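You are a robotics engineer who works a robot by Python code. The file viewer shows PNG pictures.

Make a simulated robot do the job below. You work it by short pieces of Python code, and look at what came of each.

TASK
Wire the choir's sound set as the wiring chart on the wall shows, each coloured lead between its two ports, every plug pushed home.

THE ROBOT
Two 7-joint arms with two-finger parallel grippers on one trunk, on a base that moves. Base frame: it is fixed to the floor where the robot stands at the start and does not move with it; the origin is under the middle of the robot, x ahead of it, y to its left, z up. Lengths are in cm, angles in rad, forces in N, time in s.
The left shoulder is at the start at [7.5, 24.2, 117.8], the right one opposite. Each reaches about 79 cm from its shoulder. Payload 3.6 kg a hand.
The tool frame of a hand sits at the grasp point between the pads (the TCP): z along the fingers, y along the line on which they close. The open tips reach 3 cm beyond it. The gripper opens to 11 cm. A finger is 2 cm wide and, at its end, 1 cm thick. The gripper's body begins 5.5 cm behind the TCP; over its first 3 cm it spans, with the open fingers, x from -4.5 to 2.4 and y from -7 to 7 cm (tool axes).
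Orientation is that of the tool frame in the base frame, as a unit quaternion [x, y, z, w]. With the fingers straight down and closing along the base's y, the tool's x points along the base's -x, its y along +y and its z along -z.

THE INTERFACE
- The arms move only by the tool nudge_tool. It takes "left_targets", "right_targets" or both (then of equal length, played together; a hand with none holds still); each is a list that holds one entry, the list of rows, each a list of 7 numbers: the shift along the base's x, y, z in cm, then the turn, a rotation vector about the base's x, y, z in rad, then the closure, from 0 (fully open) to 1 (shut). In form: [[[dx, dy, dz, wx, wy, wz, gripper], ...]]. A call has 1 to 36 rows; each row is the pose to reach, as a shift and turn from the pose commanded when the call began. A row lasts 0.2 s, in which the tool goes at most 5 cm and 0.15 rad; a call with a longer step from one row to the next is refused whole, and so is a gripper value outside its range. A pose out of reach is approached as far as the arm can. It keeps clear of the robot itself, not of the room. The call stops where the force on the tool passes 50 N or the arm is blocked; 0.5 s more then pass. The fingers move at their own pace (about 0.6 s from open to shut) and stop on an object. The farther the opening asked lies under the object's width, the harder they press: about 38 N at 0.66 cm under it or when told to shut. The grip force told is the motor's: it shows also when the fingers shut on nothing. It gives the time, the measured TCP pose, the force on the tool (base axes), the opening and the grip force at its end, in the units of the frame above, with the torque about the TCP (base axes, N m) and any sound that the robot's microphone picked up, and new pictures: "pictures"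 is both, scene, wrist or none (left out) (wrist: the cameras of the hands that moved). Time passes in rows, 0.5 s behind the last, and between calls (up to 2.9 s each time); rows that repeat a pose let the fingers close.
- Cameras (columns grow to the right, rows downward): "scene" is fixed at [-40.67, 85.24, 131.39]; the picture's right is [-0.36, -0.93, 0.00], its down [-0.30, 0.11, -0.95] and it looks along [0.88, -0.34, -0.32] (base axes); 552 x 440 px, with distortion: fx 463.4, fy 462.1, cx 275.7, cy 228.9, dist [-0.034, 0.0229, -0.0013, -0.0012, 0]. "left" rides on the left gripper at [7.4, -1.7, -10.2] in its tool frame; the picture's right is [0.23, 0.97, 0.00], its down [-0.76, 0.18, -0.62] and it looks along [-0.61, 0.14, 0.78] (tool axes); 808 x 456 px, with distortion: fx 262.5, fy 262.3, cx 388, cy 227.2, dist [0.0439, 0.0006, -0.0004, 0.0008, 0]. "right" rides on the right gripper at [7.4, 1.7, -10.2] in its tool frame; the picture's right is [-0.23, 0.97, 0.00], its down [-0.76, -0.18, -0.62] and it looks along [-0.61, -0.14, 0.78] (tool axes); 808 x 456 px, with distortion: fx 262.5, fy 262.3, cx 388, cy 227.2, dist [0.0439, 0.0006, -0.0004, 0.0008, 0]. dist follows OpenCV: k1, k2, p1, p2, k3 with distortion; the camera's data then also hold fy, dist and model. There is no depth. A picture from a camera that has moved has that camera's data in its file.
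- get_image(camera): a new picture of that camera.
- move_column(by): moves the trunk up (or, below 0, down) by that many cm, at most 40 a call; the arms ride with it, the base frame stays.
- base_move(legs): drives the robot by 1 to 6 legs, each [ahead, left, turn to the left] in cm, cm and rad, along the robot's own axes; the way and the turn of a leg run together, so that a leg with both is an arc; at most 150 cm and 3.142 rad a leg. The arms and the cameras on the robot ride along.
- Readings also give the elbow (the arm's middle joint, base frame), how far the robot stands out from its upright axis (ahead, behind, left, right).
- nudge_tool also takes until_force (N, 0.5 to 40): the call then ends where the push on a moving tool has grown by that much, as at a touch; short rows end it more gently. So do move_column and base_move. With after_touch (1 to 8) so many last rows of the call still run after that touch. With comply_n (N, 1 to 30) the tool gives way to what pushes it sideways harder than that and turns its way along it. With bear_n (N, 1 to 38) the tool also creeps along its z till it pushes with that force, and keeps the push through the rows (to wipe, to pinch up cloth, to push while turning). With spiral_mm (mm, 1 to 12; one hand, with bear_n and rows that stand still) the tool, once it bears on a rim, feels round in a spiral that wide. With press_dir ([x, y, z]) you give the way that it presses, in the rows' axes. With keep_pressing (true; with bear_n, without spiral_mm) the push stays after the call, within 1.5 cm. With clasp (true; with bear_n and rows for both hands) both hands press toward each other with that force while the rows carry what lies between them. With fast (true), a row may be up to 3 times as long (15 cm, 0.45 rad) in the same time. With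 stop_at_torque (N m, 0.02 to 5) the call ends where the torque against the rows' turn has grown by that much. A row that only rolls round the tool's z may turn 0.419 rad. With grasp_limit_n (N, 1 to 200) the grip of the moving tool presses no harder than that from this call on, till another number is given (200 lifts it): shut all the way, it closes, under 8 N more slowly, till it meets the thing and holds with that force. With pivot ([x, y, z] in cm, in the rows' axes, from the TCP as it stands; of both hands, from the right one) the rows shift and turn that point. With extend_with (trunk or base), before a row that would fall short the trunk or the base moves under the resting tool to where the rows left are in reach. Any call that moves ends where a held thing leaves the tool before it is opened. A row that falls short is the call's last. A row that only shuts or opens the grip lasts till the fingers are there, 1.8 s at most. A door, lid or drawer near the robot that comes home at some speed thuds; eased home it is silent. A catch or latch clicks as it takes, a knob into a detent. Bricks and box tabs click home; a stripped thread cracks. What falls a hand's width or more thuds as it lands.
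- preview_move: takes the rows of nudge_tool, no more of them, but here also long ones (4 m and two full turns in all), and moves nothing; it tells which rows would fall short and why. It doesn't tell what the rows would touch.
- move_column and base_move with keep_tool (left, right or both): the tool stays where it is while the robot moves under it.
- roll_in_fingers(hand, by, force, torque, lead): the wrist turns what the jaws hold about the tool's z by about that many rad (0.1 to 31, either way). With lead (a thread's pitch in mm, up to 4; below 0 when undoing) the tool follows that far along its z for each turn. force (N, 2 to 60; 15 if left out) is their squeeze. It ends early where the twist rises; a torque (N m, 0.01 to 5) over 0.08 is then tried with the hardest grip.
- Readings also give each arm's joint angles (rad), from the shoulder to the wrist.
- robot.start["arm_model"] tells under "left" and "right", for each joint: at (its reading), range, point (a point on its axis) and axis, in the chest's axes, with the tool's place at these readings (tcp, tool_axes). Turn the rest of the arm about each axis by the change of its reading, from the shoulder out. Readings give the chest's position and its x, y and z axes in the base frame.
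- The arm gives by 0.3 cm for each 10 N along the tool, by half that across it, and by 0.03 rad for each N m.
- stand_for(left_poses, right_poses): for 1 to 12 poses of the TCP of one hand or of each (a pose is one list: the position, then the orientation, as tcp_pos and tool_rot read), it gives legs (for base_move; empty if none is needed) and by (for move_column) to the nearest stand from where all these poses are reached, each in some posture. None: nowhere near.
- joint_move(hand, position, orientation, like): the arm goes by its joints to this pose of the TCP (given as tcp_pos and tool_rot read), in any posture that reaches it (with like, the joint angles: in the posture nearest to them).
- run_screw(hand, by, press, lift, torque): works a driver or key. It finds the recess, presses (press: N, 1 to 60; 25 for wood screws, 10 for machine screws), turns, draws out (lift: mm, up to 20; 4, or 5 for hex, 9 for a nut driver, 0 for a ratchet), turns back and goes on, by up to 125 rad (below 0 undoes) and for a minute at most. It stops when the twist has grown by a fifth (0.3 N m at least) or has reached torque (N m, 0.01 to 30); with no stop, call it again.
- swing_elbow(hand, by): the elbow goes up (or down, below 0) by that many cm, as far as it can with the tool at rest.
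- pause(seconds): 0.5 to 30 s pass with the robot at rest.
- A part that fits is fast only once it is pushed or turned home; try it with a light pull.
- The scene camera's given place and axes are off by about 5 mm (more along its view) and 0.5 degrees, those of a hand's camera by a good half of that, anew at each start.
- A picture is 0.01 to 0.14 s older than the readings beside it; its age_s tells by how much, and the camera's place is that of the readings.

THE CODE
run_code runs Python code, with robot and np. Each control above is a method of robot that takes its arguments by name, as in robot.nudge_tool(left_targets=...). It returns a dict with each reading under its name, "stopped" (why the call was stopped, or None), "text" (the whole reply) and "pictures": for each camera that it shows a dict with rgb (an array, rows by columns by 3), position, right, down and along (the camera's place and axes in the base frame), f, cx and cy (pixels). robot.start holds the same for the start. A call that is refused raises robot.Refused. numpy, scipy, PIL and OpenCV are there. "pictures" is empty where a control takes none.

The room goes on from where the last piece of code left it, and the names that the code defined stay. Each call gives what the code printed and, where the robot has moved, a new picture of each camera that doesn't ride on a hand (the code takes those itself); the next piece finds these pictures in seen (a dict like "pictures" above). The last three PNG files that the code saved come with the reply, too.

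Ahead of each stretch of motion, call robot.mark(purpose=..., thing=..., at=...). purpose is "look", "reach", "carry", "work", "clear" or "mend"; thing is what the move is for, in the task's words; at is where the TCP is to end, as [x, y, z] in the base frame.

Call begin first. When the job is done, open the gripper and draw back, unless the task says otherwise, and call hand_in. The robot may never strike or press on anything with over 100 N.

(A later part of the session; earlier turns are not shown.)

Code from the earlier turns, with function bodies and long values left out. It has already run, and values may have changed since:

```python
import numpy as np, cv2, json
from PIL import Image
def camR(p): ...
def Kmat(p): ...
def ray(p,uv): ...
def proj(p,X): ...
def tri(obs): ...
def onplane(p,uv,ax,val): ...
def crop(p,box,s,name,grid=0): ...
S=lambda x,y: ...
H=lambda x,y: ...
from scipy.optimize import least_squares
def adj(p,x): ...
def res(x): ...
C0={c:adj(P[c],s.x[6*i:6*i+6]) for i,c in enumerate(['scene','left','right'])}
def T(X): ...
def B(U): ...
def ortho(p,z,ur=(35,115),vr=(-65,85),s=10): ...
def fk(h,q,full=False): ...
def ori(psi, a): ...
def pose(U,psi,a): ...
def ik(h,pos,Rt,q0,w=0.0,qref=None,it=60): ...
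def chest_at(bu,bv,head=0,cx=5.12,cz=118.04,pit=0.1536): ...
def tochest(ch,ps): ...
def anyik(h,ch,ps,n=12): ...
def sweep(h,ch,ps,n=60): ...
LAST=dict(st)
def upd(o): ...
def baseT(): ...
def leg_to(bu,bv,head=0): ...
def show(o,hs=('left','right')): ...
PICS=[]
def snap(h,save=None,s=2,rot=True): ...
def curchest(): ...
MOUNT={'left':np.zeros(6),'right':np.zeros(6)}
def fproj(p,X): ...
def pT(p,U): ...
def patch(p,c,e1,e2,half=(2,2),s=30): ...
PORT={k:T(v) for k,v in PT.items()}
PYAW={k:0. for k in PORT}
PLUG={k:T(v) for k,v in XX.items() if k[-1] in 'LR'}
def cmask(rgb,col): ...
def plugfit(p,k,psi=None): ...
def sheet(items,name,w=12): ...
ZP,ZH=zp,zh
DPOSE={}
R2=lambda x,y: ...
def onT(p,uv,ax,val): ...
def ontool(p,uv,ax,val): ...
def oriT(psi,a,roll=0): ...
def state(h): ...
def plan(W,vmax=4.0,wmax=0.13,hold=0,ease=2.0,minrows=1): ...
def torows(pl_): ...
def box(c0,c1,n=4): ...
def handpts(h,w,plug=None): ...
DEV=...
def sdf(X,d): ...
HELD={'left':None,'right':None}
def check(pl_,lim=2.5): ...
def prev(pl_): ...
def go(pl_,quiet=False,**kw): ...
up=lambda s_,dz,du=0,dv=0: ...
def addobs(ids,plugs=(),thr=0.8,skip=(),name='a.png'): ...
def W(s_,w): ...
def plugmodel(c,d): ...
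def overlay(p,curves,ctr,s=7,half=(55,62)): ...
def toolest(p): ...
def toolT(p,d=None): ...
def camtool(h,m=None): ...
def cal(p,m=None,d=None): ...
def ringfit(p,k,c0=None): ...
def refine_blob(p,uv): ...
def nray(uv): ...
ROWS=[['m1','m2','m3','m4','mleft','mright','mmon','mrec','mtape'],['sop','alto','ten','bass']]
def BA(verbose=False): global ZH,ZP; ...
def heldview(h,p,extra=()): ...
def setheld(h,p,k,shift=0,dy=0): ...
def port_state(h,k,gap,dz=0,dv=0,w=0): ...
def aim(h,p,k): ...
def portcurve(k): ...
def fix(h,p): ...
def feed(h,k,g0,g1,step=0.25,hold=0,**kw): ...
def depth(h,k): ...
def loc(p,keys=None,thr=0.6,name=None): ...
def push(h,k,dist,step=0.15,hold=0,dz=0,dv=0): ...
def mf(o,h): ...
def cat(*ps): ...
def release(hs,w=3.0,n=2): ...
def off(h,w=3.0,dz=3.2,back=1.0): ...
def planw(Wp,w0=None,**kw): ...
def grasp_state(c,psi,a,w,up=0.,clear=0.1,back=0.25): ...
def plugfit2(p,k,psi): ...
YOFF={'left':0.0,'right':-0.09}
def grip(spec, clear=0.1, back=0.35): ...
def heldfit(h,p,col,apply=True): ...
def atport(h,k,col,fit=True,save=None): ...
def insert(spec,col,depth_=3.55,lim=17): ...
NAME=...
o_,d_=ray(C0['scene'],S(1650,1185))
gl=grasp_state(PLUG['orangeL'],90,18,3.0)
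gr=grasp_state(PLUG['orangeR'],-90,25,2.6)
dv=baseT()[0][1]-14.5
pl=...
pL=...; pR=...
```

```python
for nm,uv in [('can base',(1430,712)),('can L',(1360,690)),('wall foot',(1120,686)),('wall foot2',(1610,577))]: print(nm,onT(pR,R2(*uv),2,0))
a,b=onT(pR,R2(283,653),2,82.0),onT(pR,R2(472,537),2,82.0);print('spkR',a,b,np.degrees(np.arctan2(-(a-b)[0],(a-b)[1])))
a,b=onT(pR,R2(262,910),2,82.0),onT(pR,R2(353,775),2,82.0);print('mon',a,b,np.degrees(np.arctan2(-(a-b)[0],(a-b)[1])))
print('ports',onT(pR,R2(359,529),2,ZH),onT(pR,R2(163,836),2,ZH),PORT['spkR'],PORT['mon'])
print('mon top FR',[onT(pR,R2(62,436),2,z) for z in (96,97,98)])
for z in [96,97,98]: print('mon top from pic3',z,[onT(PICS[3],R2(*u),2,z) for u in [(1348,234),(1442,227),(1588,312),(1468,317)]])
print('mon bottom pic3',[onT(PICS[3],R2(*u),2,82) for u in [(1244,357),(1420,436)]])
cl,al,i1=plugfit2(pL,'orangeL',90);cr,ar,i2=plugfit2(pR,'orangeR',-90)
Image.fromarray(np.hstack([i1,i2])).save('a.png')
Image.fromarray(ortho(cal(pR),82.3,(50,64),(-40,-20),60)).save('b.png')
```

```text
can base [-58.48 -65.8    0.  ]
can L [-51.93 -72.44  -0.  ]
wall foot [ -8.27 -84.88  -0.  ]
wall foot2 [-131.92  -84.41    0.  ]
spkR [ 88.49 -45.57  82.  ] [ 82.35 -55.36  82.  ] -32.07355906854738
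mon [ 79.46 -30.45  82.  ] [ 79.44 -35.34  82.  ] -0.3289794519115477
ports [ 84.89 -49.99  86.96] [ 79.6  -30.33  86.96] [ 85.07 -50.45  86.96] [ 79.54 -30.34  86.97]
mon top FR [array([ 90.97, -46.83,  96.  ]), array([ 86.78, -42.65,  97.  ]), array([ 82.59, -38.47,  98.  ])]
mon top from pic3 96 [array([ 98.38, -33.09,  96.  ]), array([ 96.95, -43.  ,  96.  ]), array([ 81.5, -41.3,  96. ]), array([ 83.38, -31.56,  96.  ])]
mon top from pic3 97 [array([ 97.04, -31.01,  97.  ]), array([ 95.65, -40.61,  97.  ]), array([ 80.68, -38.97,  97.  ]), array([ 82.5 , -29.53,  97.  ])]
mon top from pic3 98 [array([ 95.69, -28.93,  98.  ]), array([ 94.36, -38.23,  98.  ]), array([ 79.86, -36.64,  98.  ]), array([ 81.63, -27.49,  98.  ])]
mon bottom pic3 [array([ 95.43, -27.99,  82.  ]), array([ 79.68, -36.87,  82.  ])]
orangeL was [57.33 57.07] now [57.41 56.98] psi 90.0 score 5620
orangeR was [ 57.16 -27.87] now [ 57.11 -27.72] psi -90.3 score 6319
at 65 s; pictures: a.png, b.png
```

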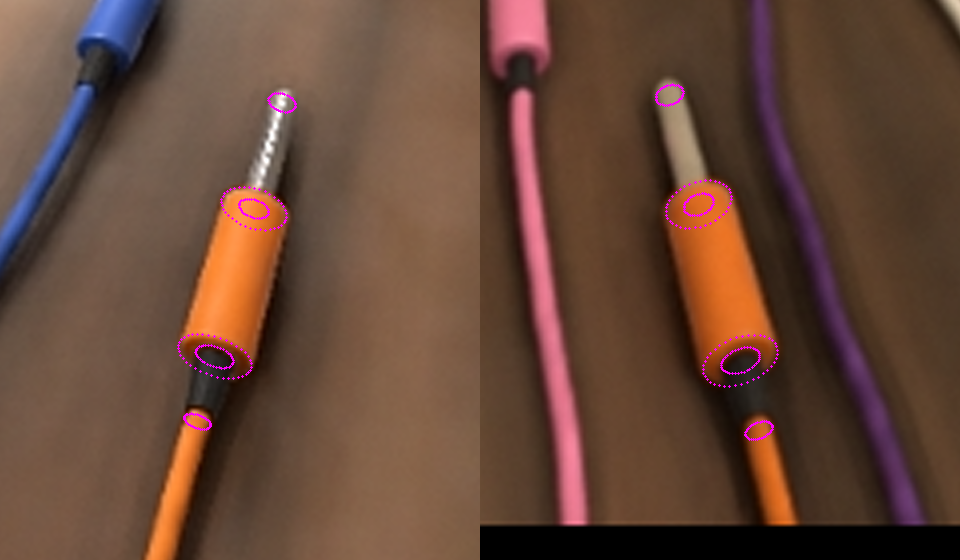

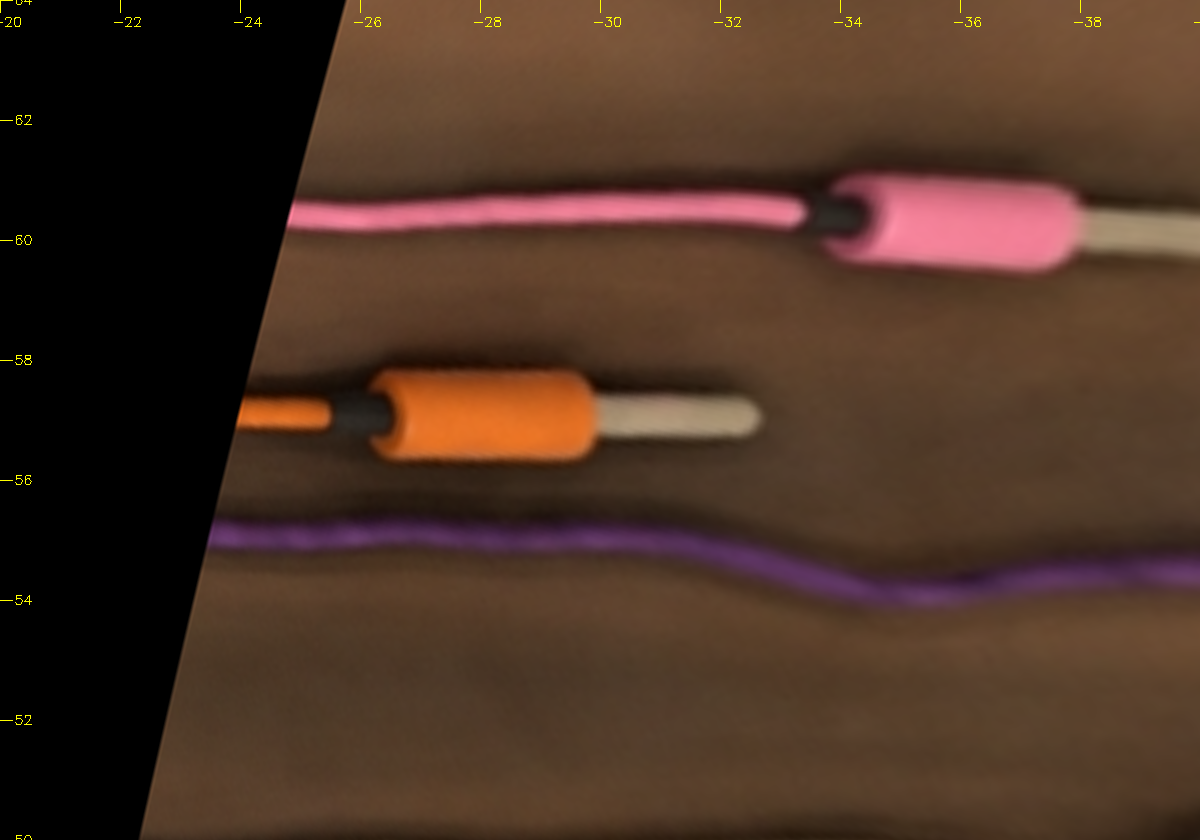

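```python
PYAW['spkR']=-32;PYAW['mon']=-8
PORT['spkR']=onT(pR,R2(359,529),2,ZH)
DEV['spkR']=(88.1,-45.0,-32,14,11.8,102.8);DEV['mon']=(80.3,-25.4,-8,14.5,10,98.5)
fix('left',pL);fix('right',pR)
def grip(spec,clear=0.1,back=0.35,lim=None):
    G={}
    for h,(k,c,psi,a,w,*side) in spec.items():
        PLUG[k]=np.array([c[0],c[1],ZP]);y=np.radians(psi);sd=side[0] if side else 0
        G[h]=grasp_state(np.array(c)+(sd-YOFF[h])*np.array([-np.sin(y),np.cos(y),0]),psi,a,w,clear=clear,back=back)
    far=max(state(h)[2]-g[2] for h,g in G.items())>6
    pa=plan({h:[up(g,2.0),g] for h,g in G.items()},vmax=1.8 if far else 1.2,ease=3 if far else 1.5,hold=1)
    pa=cat(pa,{h:np.array([W(g,w) for w in (0,0,0)]) for h,g in G.items()})
    if 'every row' not in prev(pa): return None
    go(pa);out={}
    for h,(k,*_) in spec.items():
        p=snap(h);loc(p);fix(h,p);setheld(h,p,k,dy=YOFF[h]);heldfit(h,p,k[:-1],False);out[h]=p
    Image.fromarray(np.hstack([heldview(h,p) for h,p in out.items()])).save('a.png');return out
gp=grip({'left':('orangeL',cl,90,18,3.0),'right':('orangeR',cr,-90.3,22,2.55,0.5)})
if gp: Image.fromarray(np.ascontiguousarray(cv2.resize(gp['right']['rgb'],None,fx=2,fy=2)[::-1,::-1])).save('b.png')
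```

```text
rows 14 {('left', 'fing', 'table'): (0.1, 13), ('right', 'cam', 'rec'): (1.4, 6), ('right', 'fing', 'table'): (0.1, 13), 'hands': (53.5, 0)}
every row is in reach
t 68.4 stopped: None
left T [57.42 55.77 85.3 ] psi,tilt,roll [89.84 17.78  0.06] F [-0.12 -0.28 -0.5 ] w 1.23 ff 37.7 q [ 1.84  1.3  -2.22  2.17 -2.55  1.64 -1.09] el [ 39.78  68.45 116.8 ]
right T [ 57.63 -26.29  85.26] psi,tilt,roll [-90.22  22.11  -0.13] F [-0.89 -0.06  4.1 ] w 1.24 ff 37.8 q [ 1.9   1.25 -2.3   2.17 -2.59  1.68 -1.03] el [ 41.33 -38.42 117.61]
no rings
left (array([-0.35, -0.  ,  2.89]), array([-0.95,  0.  ,  0.31]))
left in-hand shift perp 0.10 lat -0.01 score 2651
loc 33 ['spkR'] d [ 0.03  0.02 -0.01] rms px 0.04
right (array([-0.36, -0.09,  2.99]), array([-0.93,  0.  ,  0.37]))
right in-hand shift perp 0.08 lat -0.02 score 6171
at 68 s; pictures: scene, a.png, b.png
```

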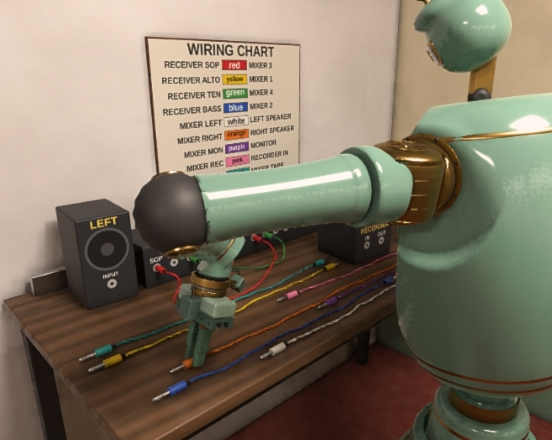

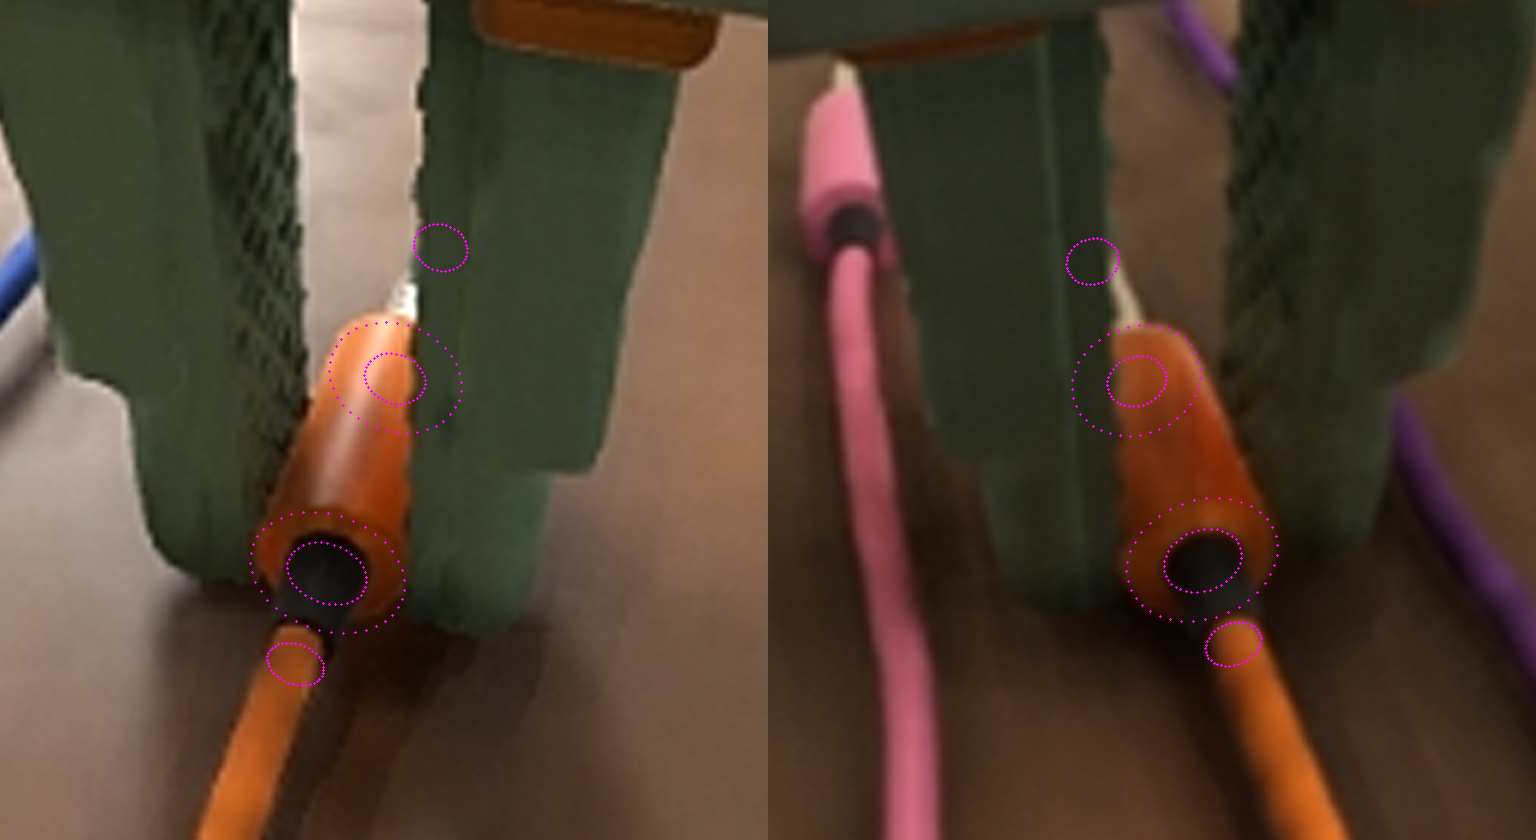

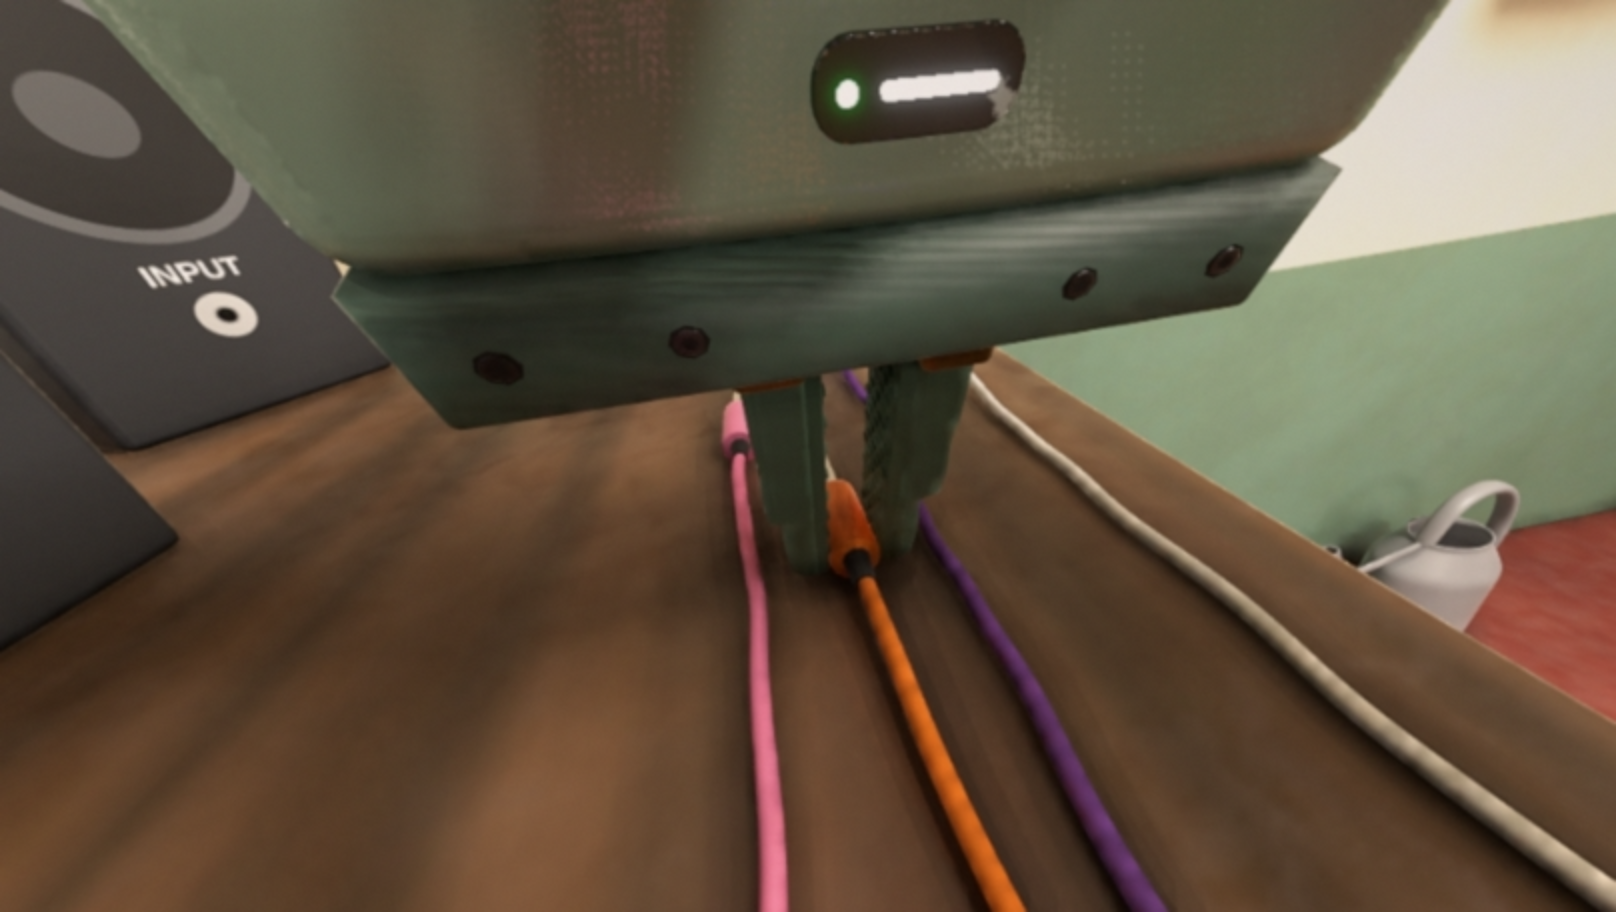

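```python
sl,sr=state('left'),state('right')
pl=plan({'left':[up(sl,6,0.5,-1.5),up(sl,18,4,-3.6),up(sl,29,11,-3.6)],'right':[up(sr,6,0.5,1.5),up(sr,18,4,3.6),up(sr,29,11,3.6)]},vmax=3.0,ease=2.5)
if 'every row' in prev(pl):
    robot.mark(purpose='carry',thing='orange lead to MIXER RIGHT and RIGHT SPEAKER',at=list(map(float,B(port_state('left','mright',1.5)[:3]))))
    go(pl)
    o=upd(robot.base_move(legs=[leg_to(22,-13)]));show(o);print(baseT(),o['stands out'])
    pL=snap('left','a.png');pR=snap('right','b.png')
```

```text
rows 14 {('left', 'fing', 'table'): (0.7, 0), ('left', 'plug', 'table'): (1.2, 0), ('right', 'cam', 'rec'): (1.4, 1), ('right', 'fing', 'table'): (0.7, 0), ('right', 'plug', 'table'): (1.2, 0), 'hands': (46.5, 7)}
every row is in reach
t 72.1 stopped: None
left T [ 68.41  52.01 114.27] psi,tilt,roll [89.84 17.78  0.06] F [-0.26 -0.87  0.  ] w 1.23 ff 38.0 q [ 2.43  0.96 -2.02  1.76 -2.28  2.34 -1.76] el [ 45.02  63.04 129.34]
right T [ 68.74 -22.77 114.05] psi,tilt,roll [-90.22  22.11  -0.13] F [-0.72  0.09  0.6 ] w 1.23 ff 38.0 q [ 2.49  0.93 -2.13  1.78 -2.27  2.3  -1.72] el [ 45.65 -33.14 130.35]
t 74.4 stopped: None
left T [ 68.99  24.06 114.25] psi,tilt,roll [89.5  17.73 -0.05] F [-0.85 -0.72 -0.2 ] w 1.23 ff 38.2 q [ 2.43  0.96 -2.02  1.76 -2.28  2.34 -1.76] el [ 45.65  35.09 129.  ]
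right T [ 68.88 -50.67 114.04] psi,tilt,roll [-90.58  22.    -0.13] F [ 0.73  0.45 -0.7 ] w 1.23 ff 38.2 q [ 2.49  0.93 -2.13  1.78 -2.27  2.3  -1.72] el [ 45.71 -60.75 130.31]
(array([ 21.81, -13.3 ]), np.float64(0.0030829552516215553)) [52.6, 32.1, 55.9, 55.2]
at 74 s; pictures: scene, a.png, b.png
```

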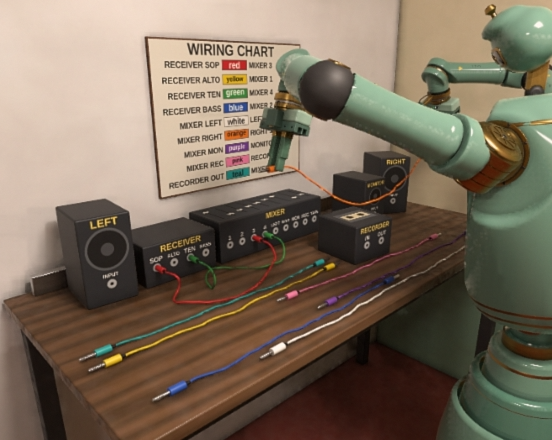

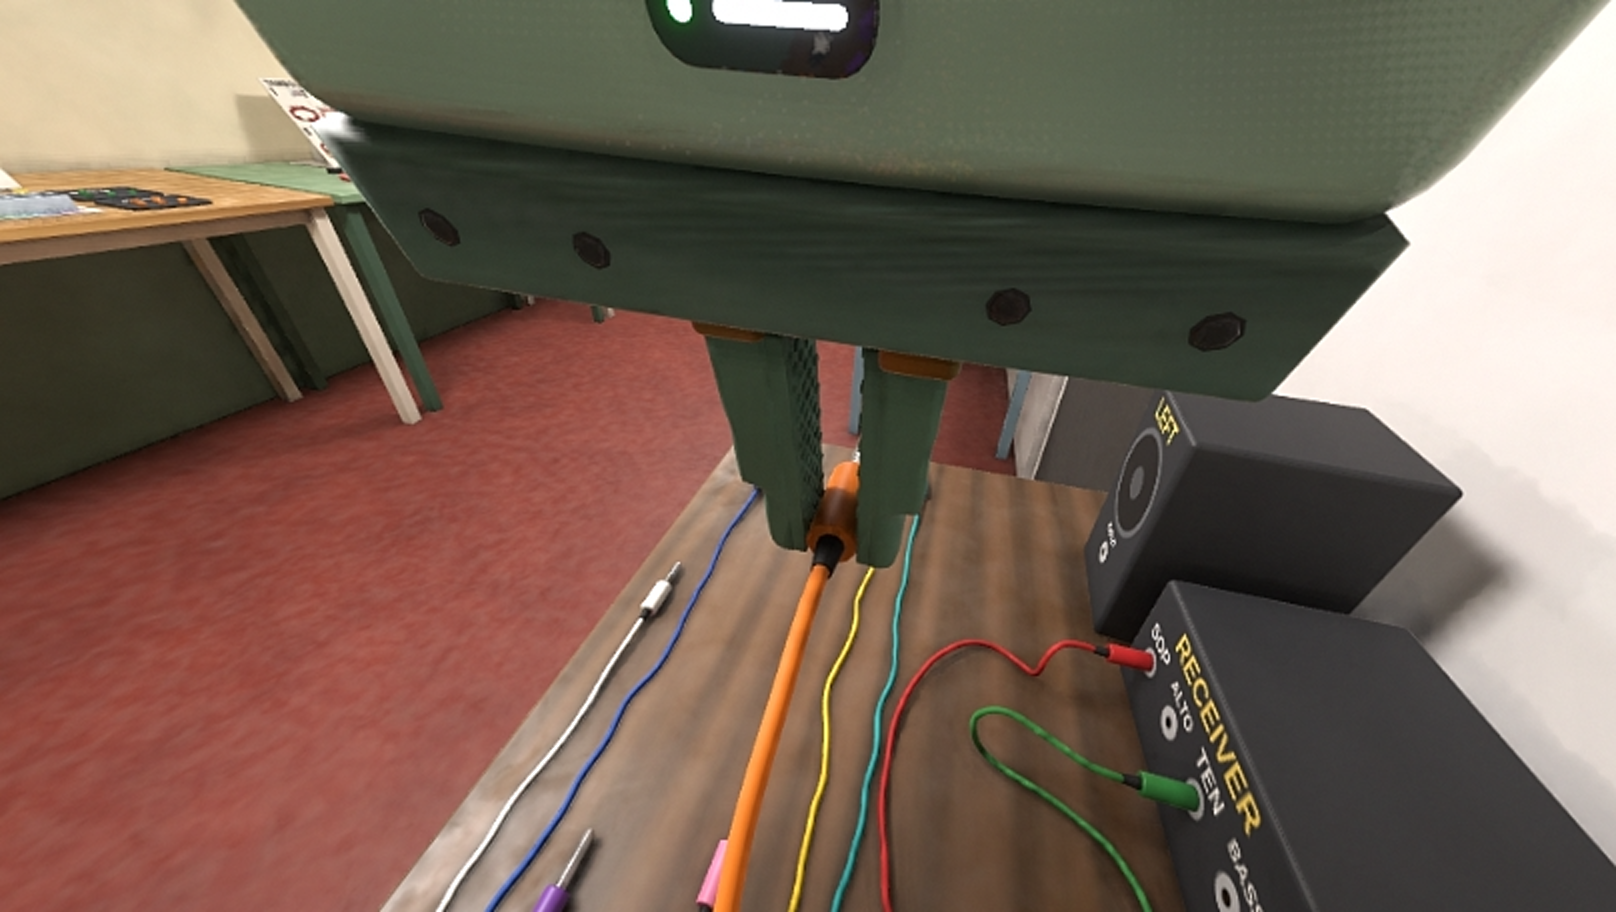

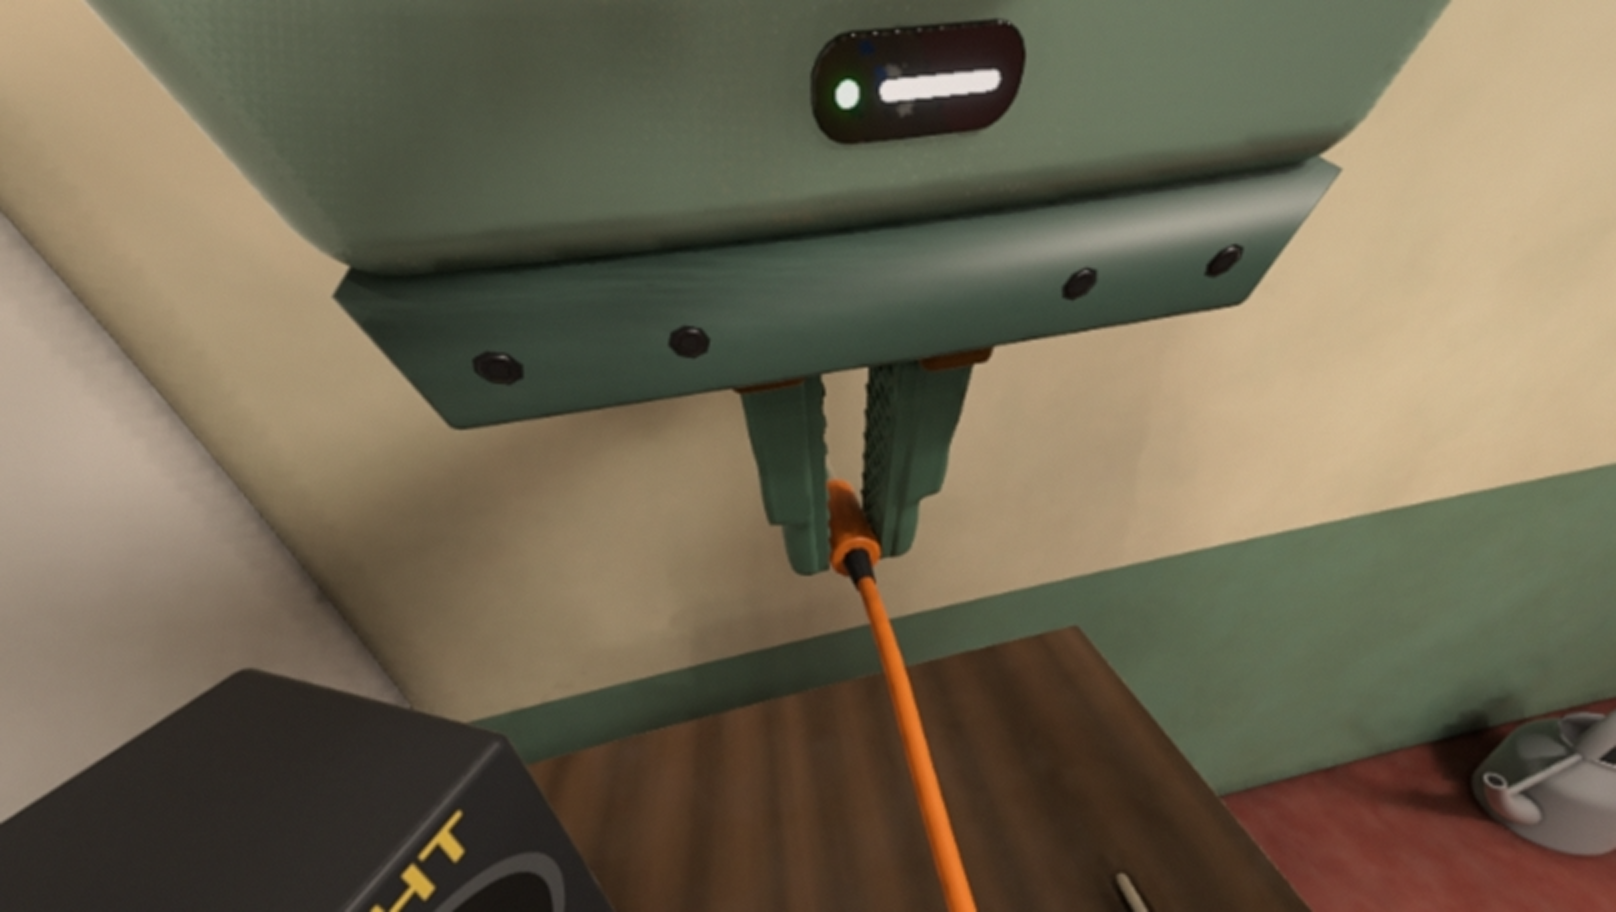

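```python
def yaw2(a,b): return np.degrees(np.arctan2(-(a-b)[0],(a-b)[1]))
def edgeyaw(p,A,Bq,z=82.1,n=25,rng=5):
    # refine a bright/dark edge between two px (2x rotated picture), intersect with plane z
    a,b=np.array(R2(*A)),np.array(R2(*Bq));t=(b-a)/np.linalg.norm(b-a);nn=np.array([-t[1],t[0]]);g=p['rgb'].astype('f4');g=g[...,0]-g[...,2]+0.3*g.mean(2);pts=[]
    for s_ in np.linspace(0.1,0.9,n):
        o=np.arange(-rng,rng,0.1);X=(a+(b-a)*s_)[None]+o[:,None]*nn;pr=cv2.remap(g,X[None,:,0].astype('f4'),X[None,:,1].astype('f4'),cv2.INTER_CUBIC)[0];d=np.abs(np.gradient(cv2.GaussianBlur(pr[None],(0,0),5)[0]))
        pts.append(onT(p,tuple(X[d.argmax()]),2,z))
    pts=np.array(pts);k=np.polyfit(pts[:,1],pts[:,0],1);return round(float(-np.degrees(np.arctan(k[0]))),1),pts[0],pts[-1],round(float(np.std(np.polyval(k,pts[:,1])-pts[:,0])),2)
print('spkR',edgeyaw(PICS[31],(295,650),(468,540)),edgeyaw(PICS[33],(140,446),(385,367)))
print('mon',edgeyaw(PICS[31],(264,905),(350,780)),edgeyaw(PICS[33],(4,650),(172,545)))
print('top edge spkR',yaw2(onT(pR,R2(325,910),2,102.7),onT(pR,R2(497,742),2,102.7)))
addobs([31,33,3],thr=0.6,name='c.png',skip=[(3,'mright')]);BA();print(PORT['spkR'],PORT['mon'])
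```

```text
spkR (-30.3, array([ 87.33, -46.13,  82.1 ]), array([ 82.99, -53.48,  82.1 ]), 0.06) (-29.8, array([ 87.28, -45.77,  82.1 ]), array([ 83.  , -53.28,  82.1 ]), 0.04)
mon (-6.9, array([ 79.65, -31.08,  82.1 ]), array([ 79.13, -34.32,  82.1 ]), 0.06) (-5.3, array([ 79.67, -30.99,  82.1 ]), array([ 79.34, -34.33,  82.1 ]), 0.01)
top edge spkR -37.139666189798845
cost 25.0 n 101 ZP,ZH 82.8 86.89 {'left': [0.24, -0.14, 0.3, -5.94, -2.39, -3.6], 'right': [0.15, 0.14, -0.17, -4.17, -2.77, -2.84]}
[ 84.97 -50.12  86.89] [ 79.62 -30.41  86.89]
at 74 s; pictures: c.png
```

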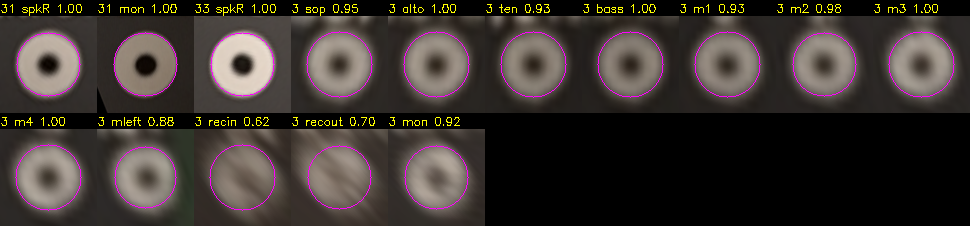

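```python
import inspect
def reanchor():
    global ZP,ZH
    # restore the calibration that the first insertions confirmed
    MOUNT['left']=np.array([0.24,-0.14,0.25,-5.72e-3,-2.13e-3,-2.95e-3]);MOUNT['right']=np.array([0.11,0.12,-0.24,-4.19e-3,-2.0e-3,-2.65e-3])
    for row,(a,b) in zip(ROWS,[([90.6,21.49,86.96],[90.45,-12.9,86.97]),([90.68,44.02,86.97],[90.64,29.6,86.96])]):
        for k,x in zip(row,np.linspace(a,b,len(row))): PORT[k]=x
    ZH=86.96;ZP=82.87
    for i in DPOSE: DPOSE[i]=np.zeros(6)
reanchor()
def portfit(k,ids,yaws=None):
    best=[]
    for y in (yaws if yaws is not None else [PYAW[k]]):
        PYAW[k]=y;obs=[(i,ringfit(PICS[i],k)) for i in ids];obs=[(i,r) for i,r in obs if r and r[1]>0.6]
        def f(x):
            r_=[]
            for j,(i,r) in enumerate(obs):
                d=x[2+6*j:8+6*j];r_+=list((pT(cal(PICS[i],None,DPOSE.get(i,np.zeros(6))+d),[x[0],x[1],ZH])[0]-r[0])/0.3)+list(d[:3]/0.06)+list(d[3:]/0.001)
            return np.array(r_)
        s=least_squares(f,np.r_[PORT[k][:2],np.zeros(6*len(obs))],x_scale='jac');PORT[k]=np.array([s.x[0],s.x[1],ZH]);print(k,y,PORT[k],'cost %.1f'%s.cost,[(i,round(r[4],3)) for i,r in obs])
PYAW.update(spkR=-30,mon=-5.5)
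portfit('spkR',[31,33]);portfit('mon',[31,3]);portfit('spkL',[4,5,7,9,11,13,24]);portfit('recin',[0,3]);portfit('recout',[1,3])
DEV['spkR']=(87.95,-45.0,-30,14,11.8,102.8);DEV['mon']=(80.1,-25.5,-5.5,14.5,10,98.5)
for h,p in [('left',pL),('right',pR)]: heldfit(h,p,'orange',False)
tl=port_state('left','mright',1.5);tr=port_state('right','spkR',3.0,dv=-4.6,dz=0.5);print(tl,tr)
check({'left':np.array([port_state('left','mright',-2.95)]),'right':np.array([port_state('right','spkR',-2.95)])})
pl=plan({'left':[[79,18,112.5,72,18,0,0],[85.5,7,104,50,18,0,0],[83.8,2,96.5,22,18,0,0],up(tl,2,-0.3,0.2)+[0,0,0,4,0,0,0],tl],
         'right':[[72,-52,112.5,-86,22,0,0],[73.5,-53,104,-72,22,0,0],[74,-51.5,96.5,-50,22,0,0],up(tr,2,-0.3,-0.5)+[0,0,0,-4,0,0,0],tr]},vmax=3.2)
prev(pl)
```

```text
spkR -30 [ 84.89 -50.05  86.96] cost 0.1 [(31, np.float64(1.087)), (33, np.float64(1.081))]
mon -5.5 [ 79.56 -30.38  86.96] cost 0.0 [(31, np.float64(1.073)), (3, np.float64(1.131))]
spkL -4.7 [89.78 56.11 86.96] cost 2.2 [(4, np.float64(1.062)), (5, np.float64(1.054)), (7, np.float64(1.058)), (9, np.float64(1.064)), (11, np.float64(1.057)), (13, np.float64(1.06)), (24, np.float64(1.064))]
recin -5.3 [64.16 -5.01 86.96] cost 0.3 [(0, np.float64(1.071)), (3, np.float64(1.115))]
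recout -5.3 [ 63.56 -10.98  86.96] cost 0.0 [(1, np.float64(1.085)), (3, np.float64(1.058))]
left in-hand shift perp 0.12 lat -0.05 score 2609
right in-hand shift perp -0.03 lat 0.04 score 4244
[83.39  0.03 89.62 -0.26 17.79  0.    0.  ] [ 74.97 -49.53  90.09 -30.    21.98   0.     0.  ]
rows 1 {('left', 'body', 'mix'): (1.9, 0), ('left', 'cam', 'rec'): (1.7, 0), ('left', 'fing', 'mix'): (0.5, 0), ('left', 'plug', 'mix'): (-3.3, 0), ('right', 'body', 'spkR'): (0.9, 0), ('right', 'fing', 'spkR'): (1.0, 0), ('right', 'plug', 'spkR'): (-2.9, 0), 'hands': (33.2, 0)}
rows 18 {('left', 'body', 'rec'): (1.2, 17), ('left', 'cam', 'rec'): (1.7, 17), ('left', 'fing', 'rec'): (2.0, 17), ('left', 'plug', 'mix'): (1.1, 17), 'hands': (30.6, 11)}
every row is in reach
at 74 s; pictures: scene
```

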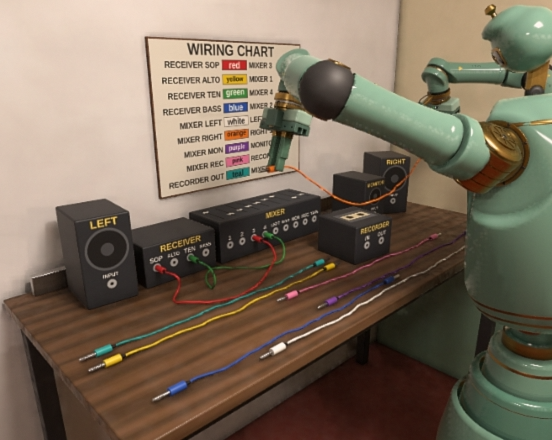

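```python
go(pl)
pL=atport('left','mright','orange',save='a.png');pR=snap('right','b.png')
print(ringfit(pR,'spkR')[1:3],ringfit(pR,'spkR')[4])
Image.fromarray(np.hstack([heldview('left',pL,portcurve('mright')),heldview('right',pR,portcurve('spkR'))])).save('c.png')
```

```text
t 78.3 stopped: None
left T [83.48  0.14 89.44] psi,tilt,roll [-0.35 17.95 -0.08] F [ 0.27  0.64 -0.8 ] w 1.23 ff 37.9 q [ 1.69  0.42 -1.83  1.38 -2.21  1.32 -2.46] el [ 59.12  21.35 115.53]
right T [ 75.01 -49.51  90.08] psi,tilt,roll [-30.17  22.16   0.12] F [-0.46 -0.57  0.6 ] w 1.23 ff 38.3 q [ 1.89  1.03 -2.1   1.83 -2.37  1.3  -2.02] el [ 47.9  -62.4  119.03]
loc 36 ['bass', 'm1', 'm2', 'mmon', 'mrec', 'mtape'] d [-0.02 -0.11  0.02] rms px 0.07
left in-hand shift perp 0.06 lat -0.01 score 7202
left mright gap 1.43  left 0.08  up 0.03 yaw -0.17 pitch 0.17
(np.float64(1.0), array([ 84.97, -49.91,  86.98])) 1.073382059300212
at 78 s; pictures: scene, a.png, b.png, c.png
```

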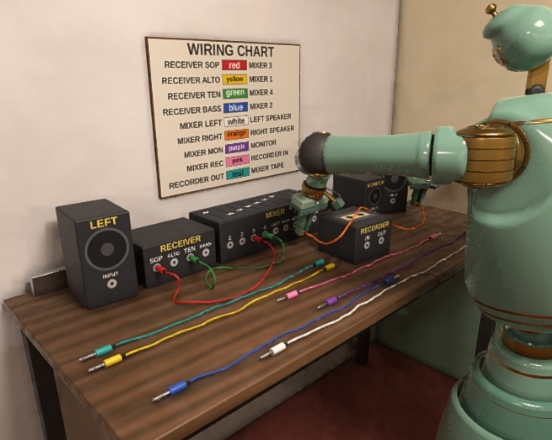

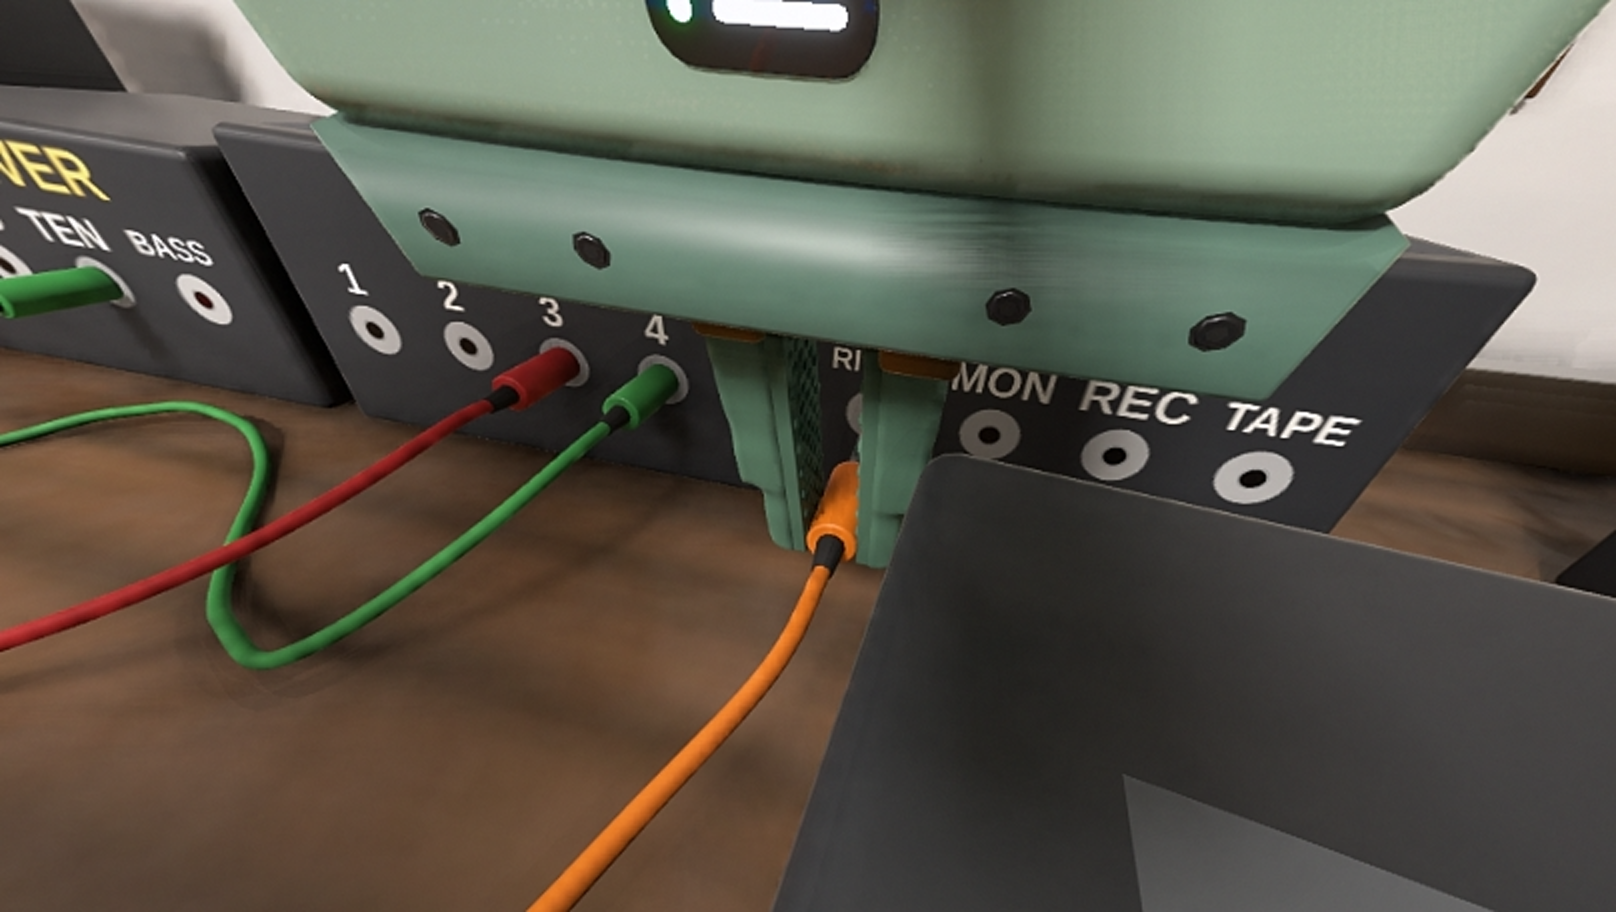

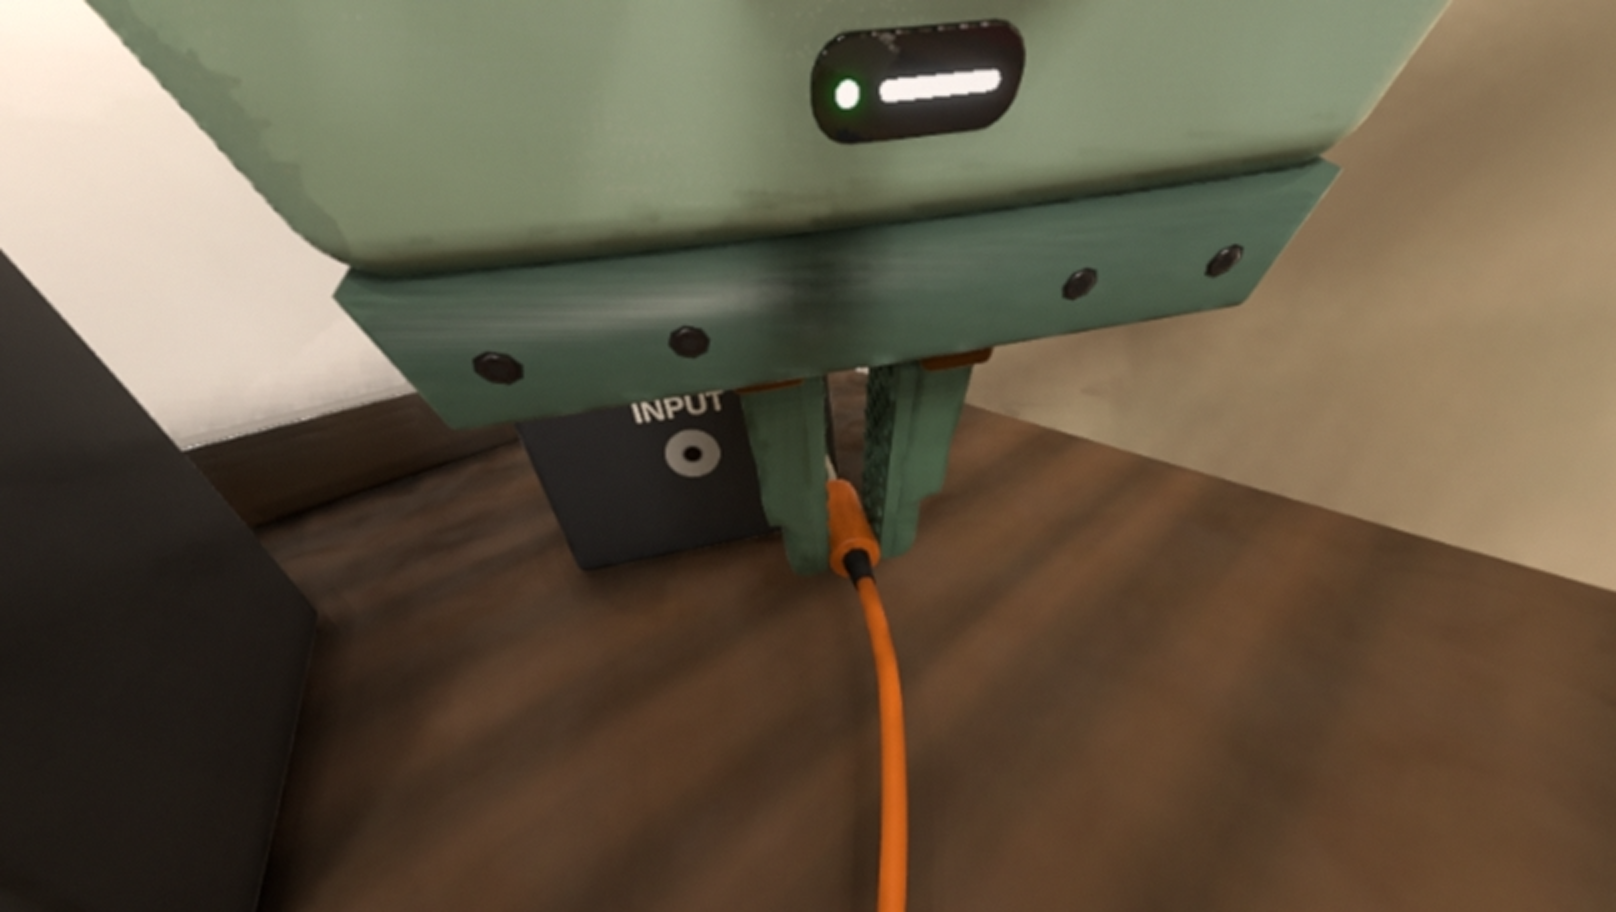

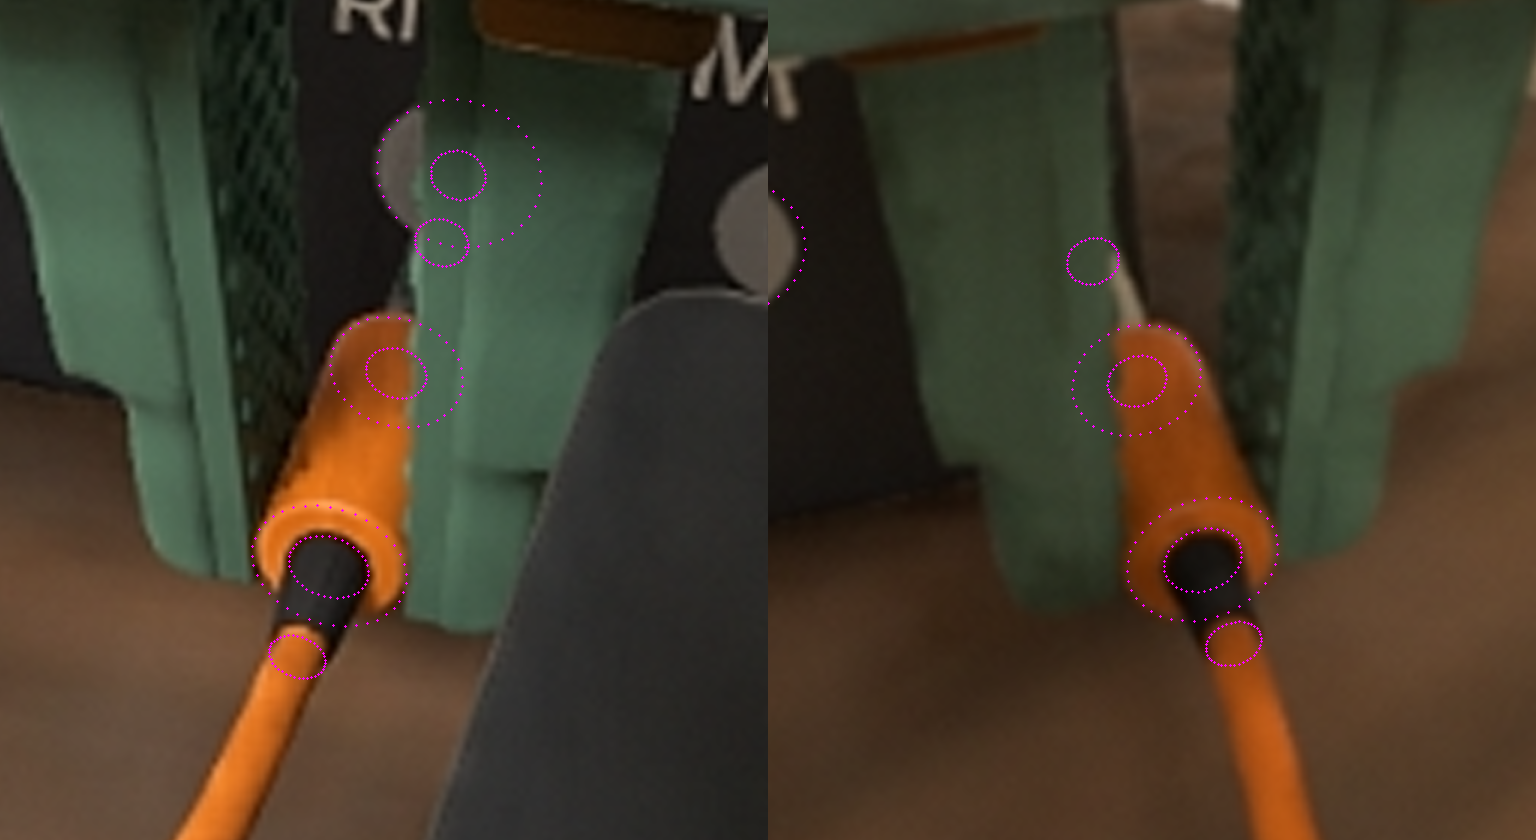

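```python
keepL=(LAST['left_tcp_pos'],LAST['left_tool_rot'])
portfit('spkR',[31,33,pR['id']]);loc(pR,['spkR']);fix('right',pR)
print(edgeyaw(pR,(592,569),(778,528)))
fl=feed('left','mright',0.7,-3.5,0.25,hold=3)
pr=plan({'right':[port_state('right','spkR',2.0,dv=-1.0),port_state('right','spkR',1.3)]},vmax=0.45,minrows=len(fl)-3)['right']
pr=np.vstack([pr]+[pr[-1:]]*(len(fl)-len(pr)));print(len(fl),len(pr))
robot.mark(purpose='work',thing='orange plug into MIXER RIGHT',at=list(map(float,B(fl[-1][:3]))))
o=go({'left':fl,'right':pr},until_force=18);print(mf(o,'left'))
pL=atport('left','mright','orange',fit=False);pR=snap('right','b.png');heldfit('right',pR,'orange',False);aim('right',pR,'spkR')
Image.fromarray(np.hstack([heldview('left',pL,portcurve('mright')),heldview('right',pR,portcurve('spkR'))])).save('c.png')
def scenezoom(box=(280,140,480,280),s=6,name='a.png'): crop(snap('scene'),box,s,name)
scenezoom()
```

```text
spkR -30 [ 84.86 -49.93  86.96] cost 1.4 [(31, np.float64(1.084)), (33, np.float64(1.078)), (37, np.float64(1.073))]
loc 37 ['spkR'] d [-0.04 -0.04 -0.05] rms px 0.07
(-29.5, array([ 87.32, -46.05,  82.1 ]), array([ 84.13, -51.78,  82.1 ]), 0.04)
22 22
t 83.5 stopped: None
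left T [87.92  0.12 89.61] psi,tilt,roll [ 0.12 16.98  0.4 ] F [-14.06   0.65   0.1 ] w 1.23 ff 38.0 q [ 1.66  0.29 -1.81  1.06 -2.1   1.32 -2.66] el [ 60.31  17.38 114.73]
right T [ 78.63 -46.26  89.66] psi,tilt,roll [-29.83  22.16   0.17] F [ 1.38  0.17 -0.5 ] w 1.23 ff 38.0 q [ 1.84  0.87 -2.06  1.68 -2.32  1.29 -2.02] el [ 51.58 -59.33 118.76]
heard snap
[-14.1    0.96  -0.32]
loc 38 ['bass', 'm1', 'm2', 'mleft', 'mmon', 'mrec', 'mtape'] d [-0.01 -0.1  -0.04] rms px 0.07
left mright gap -2.92  left -0.00  up 0.10 yaw 0.42 pitch -0.85
right in-hand shift perp -0.05 lat -0.01 score 7080
right spkR gap 1.32  left -0.02  up -0.12 yaw 0.30 pitch 0.14
at 84 s; pictures: scene, b.png, c.png, a.png
```

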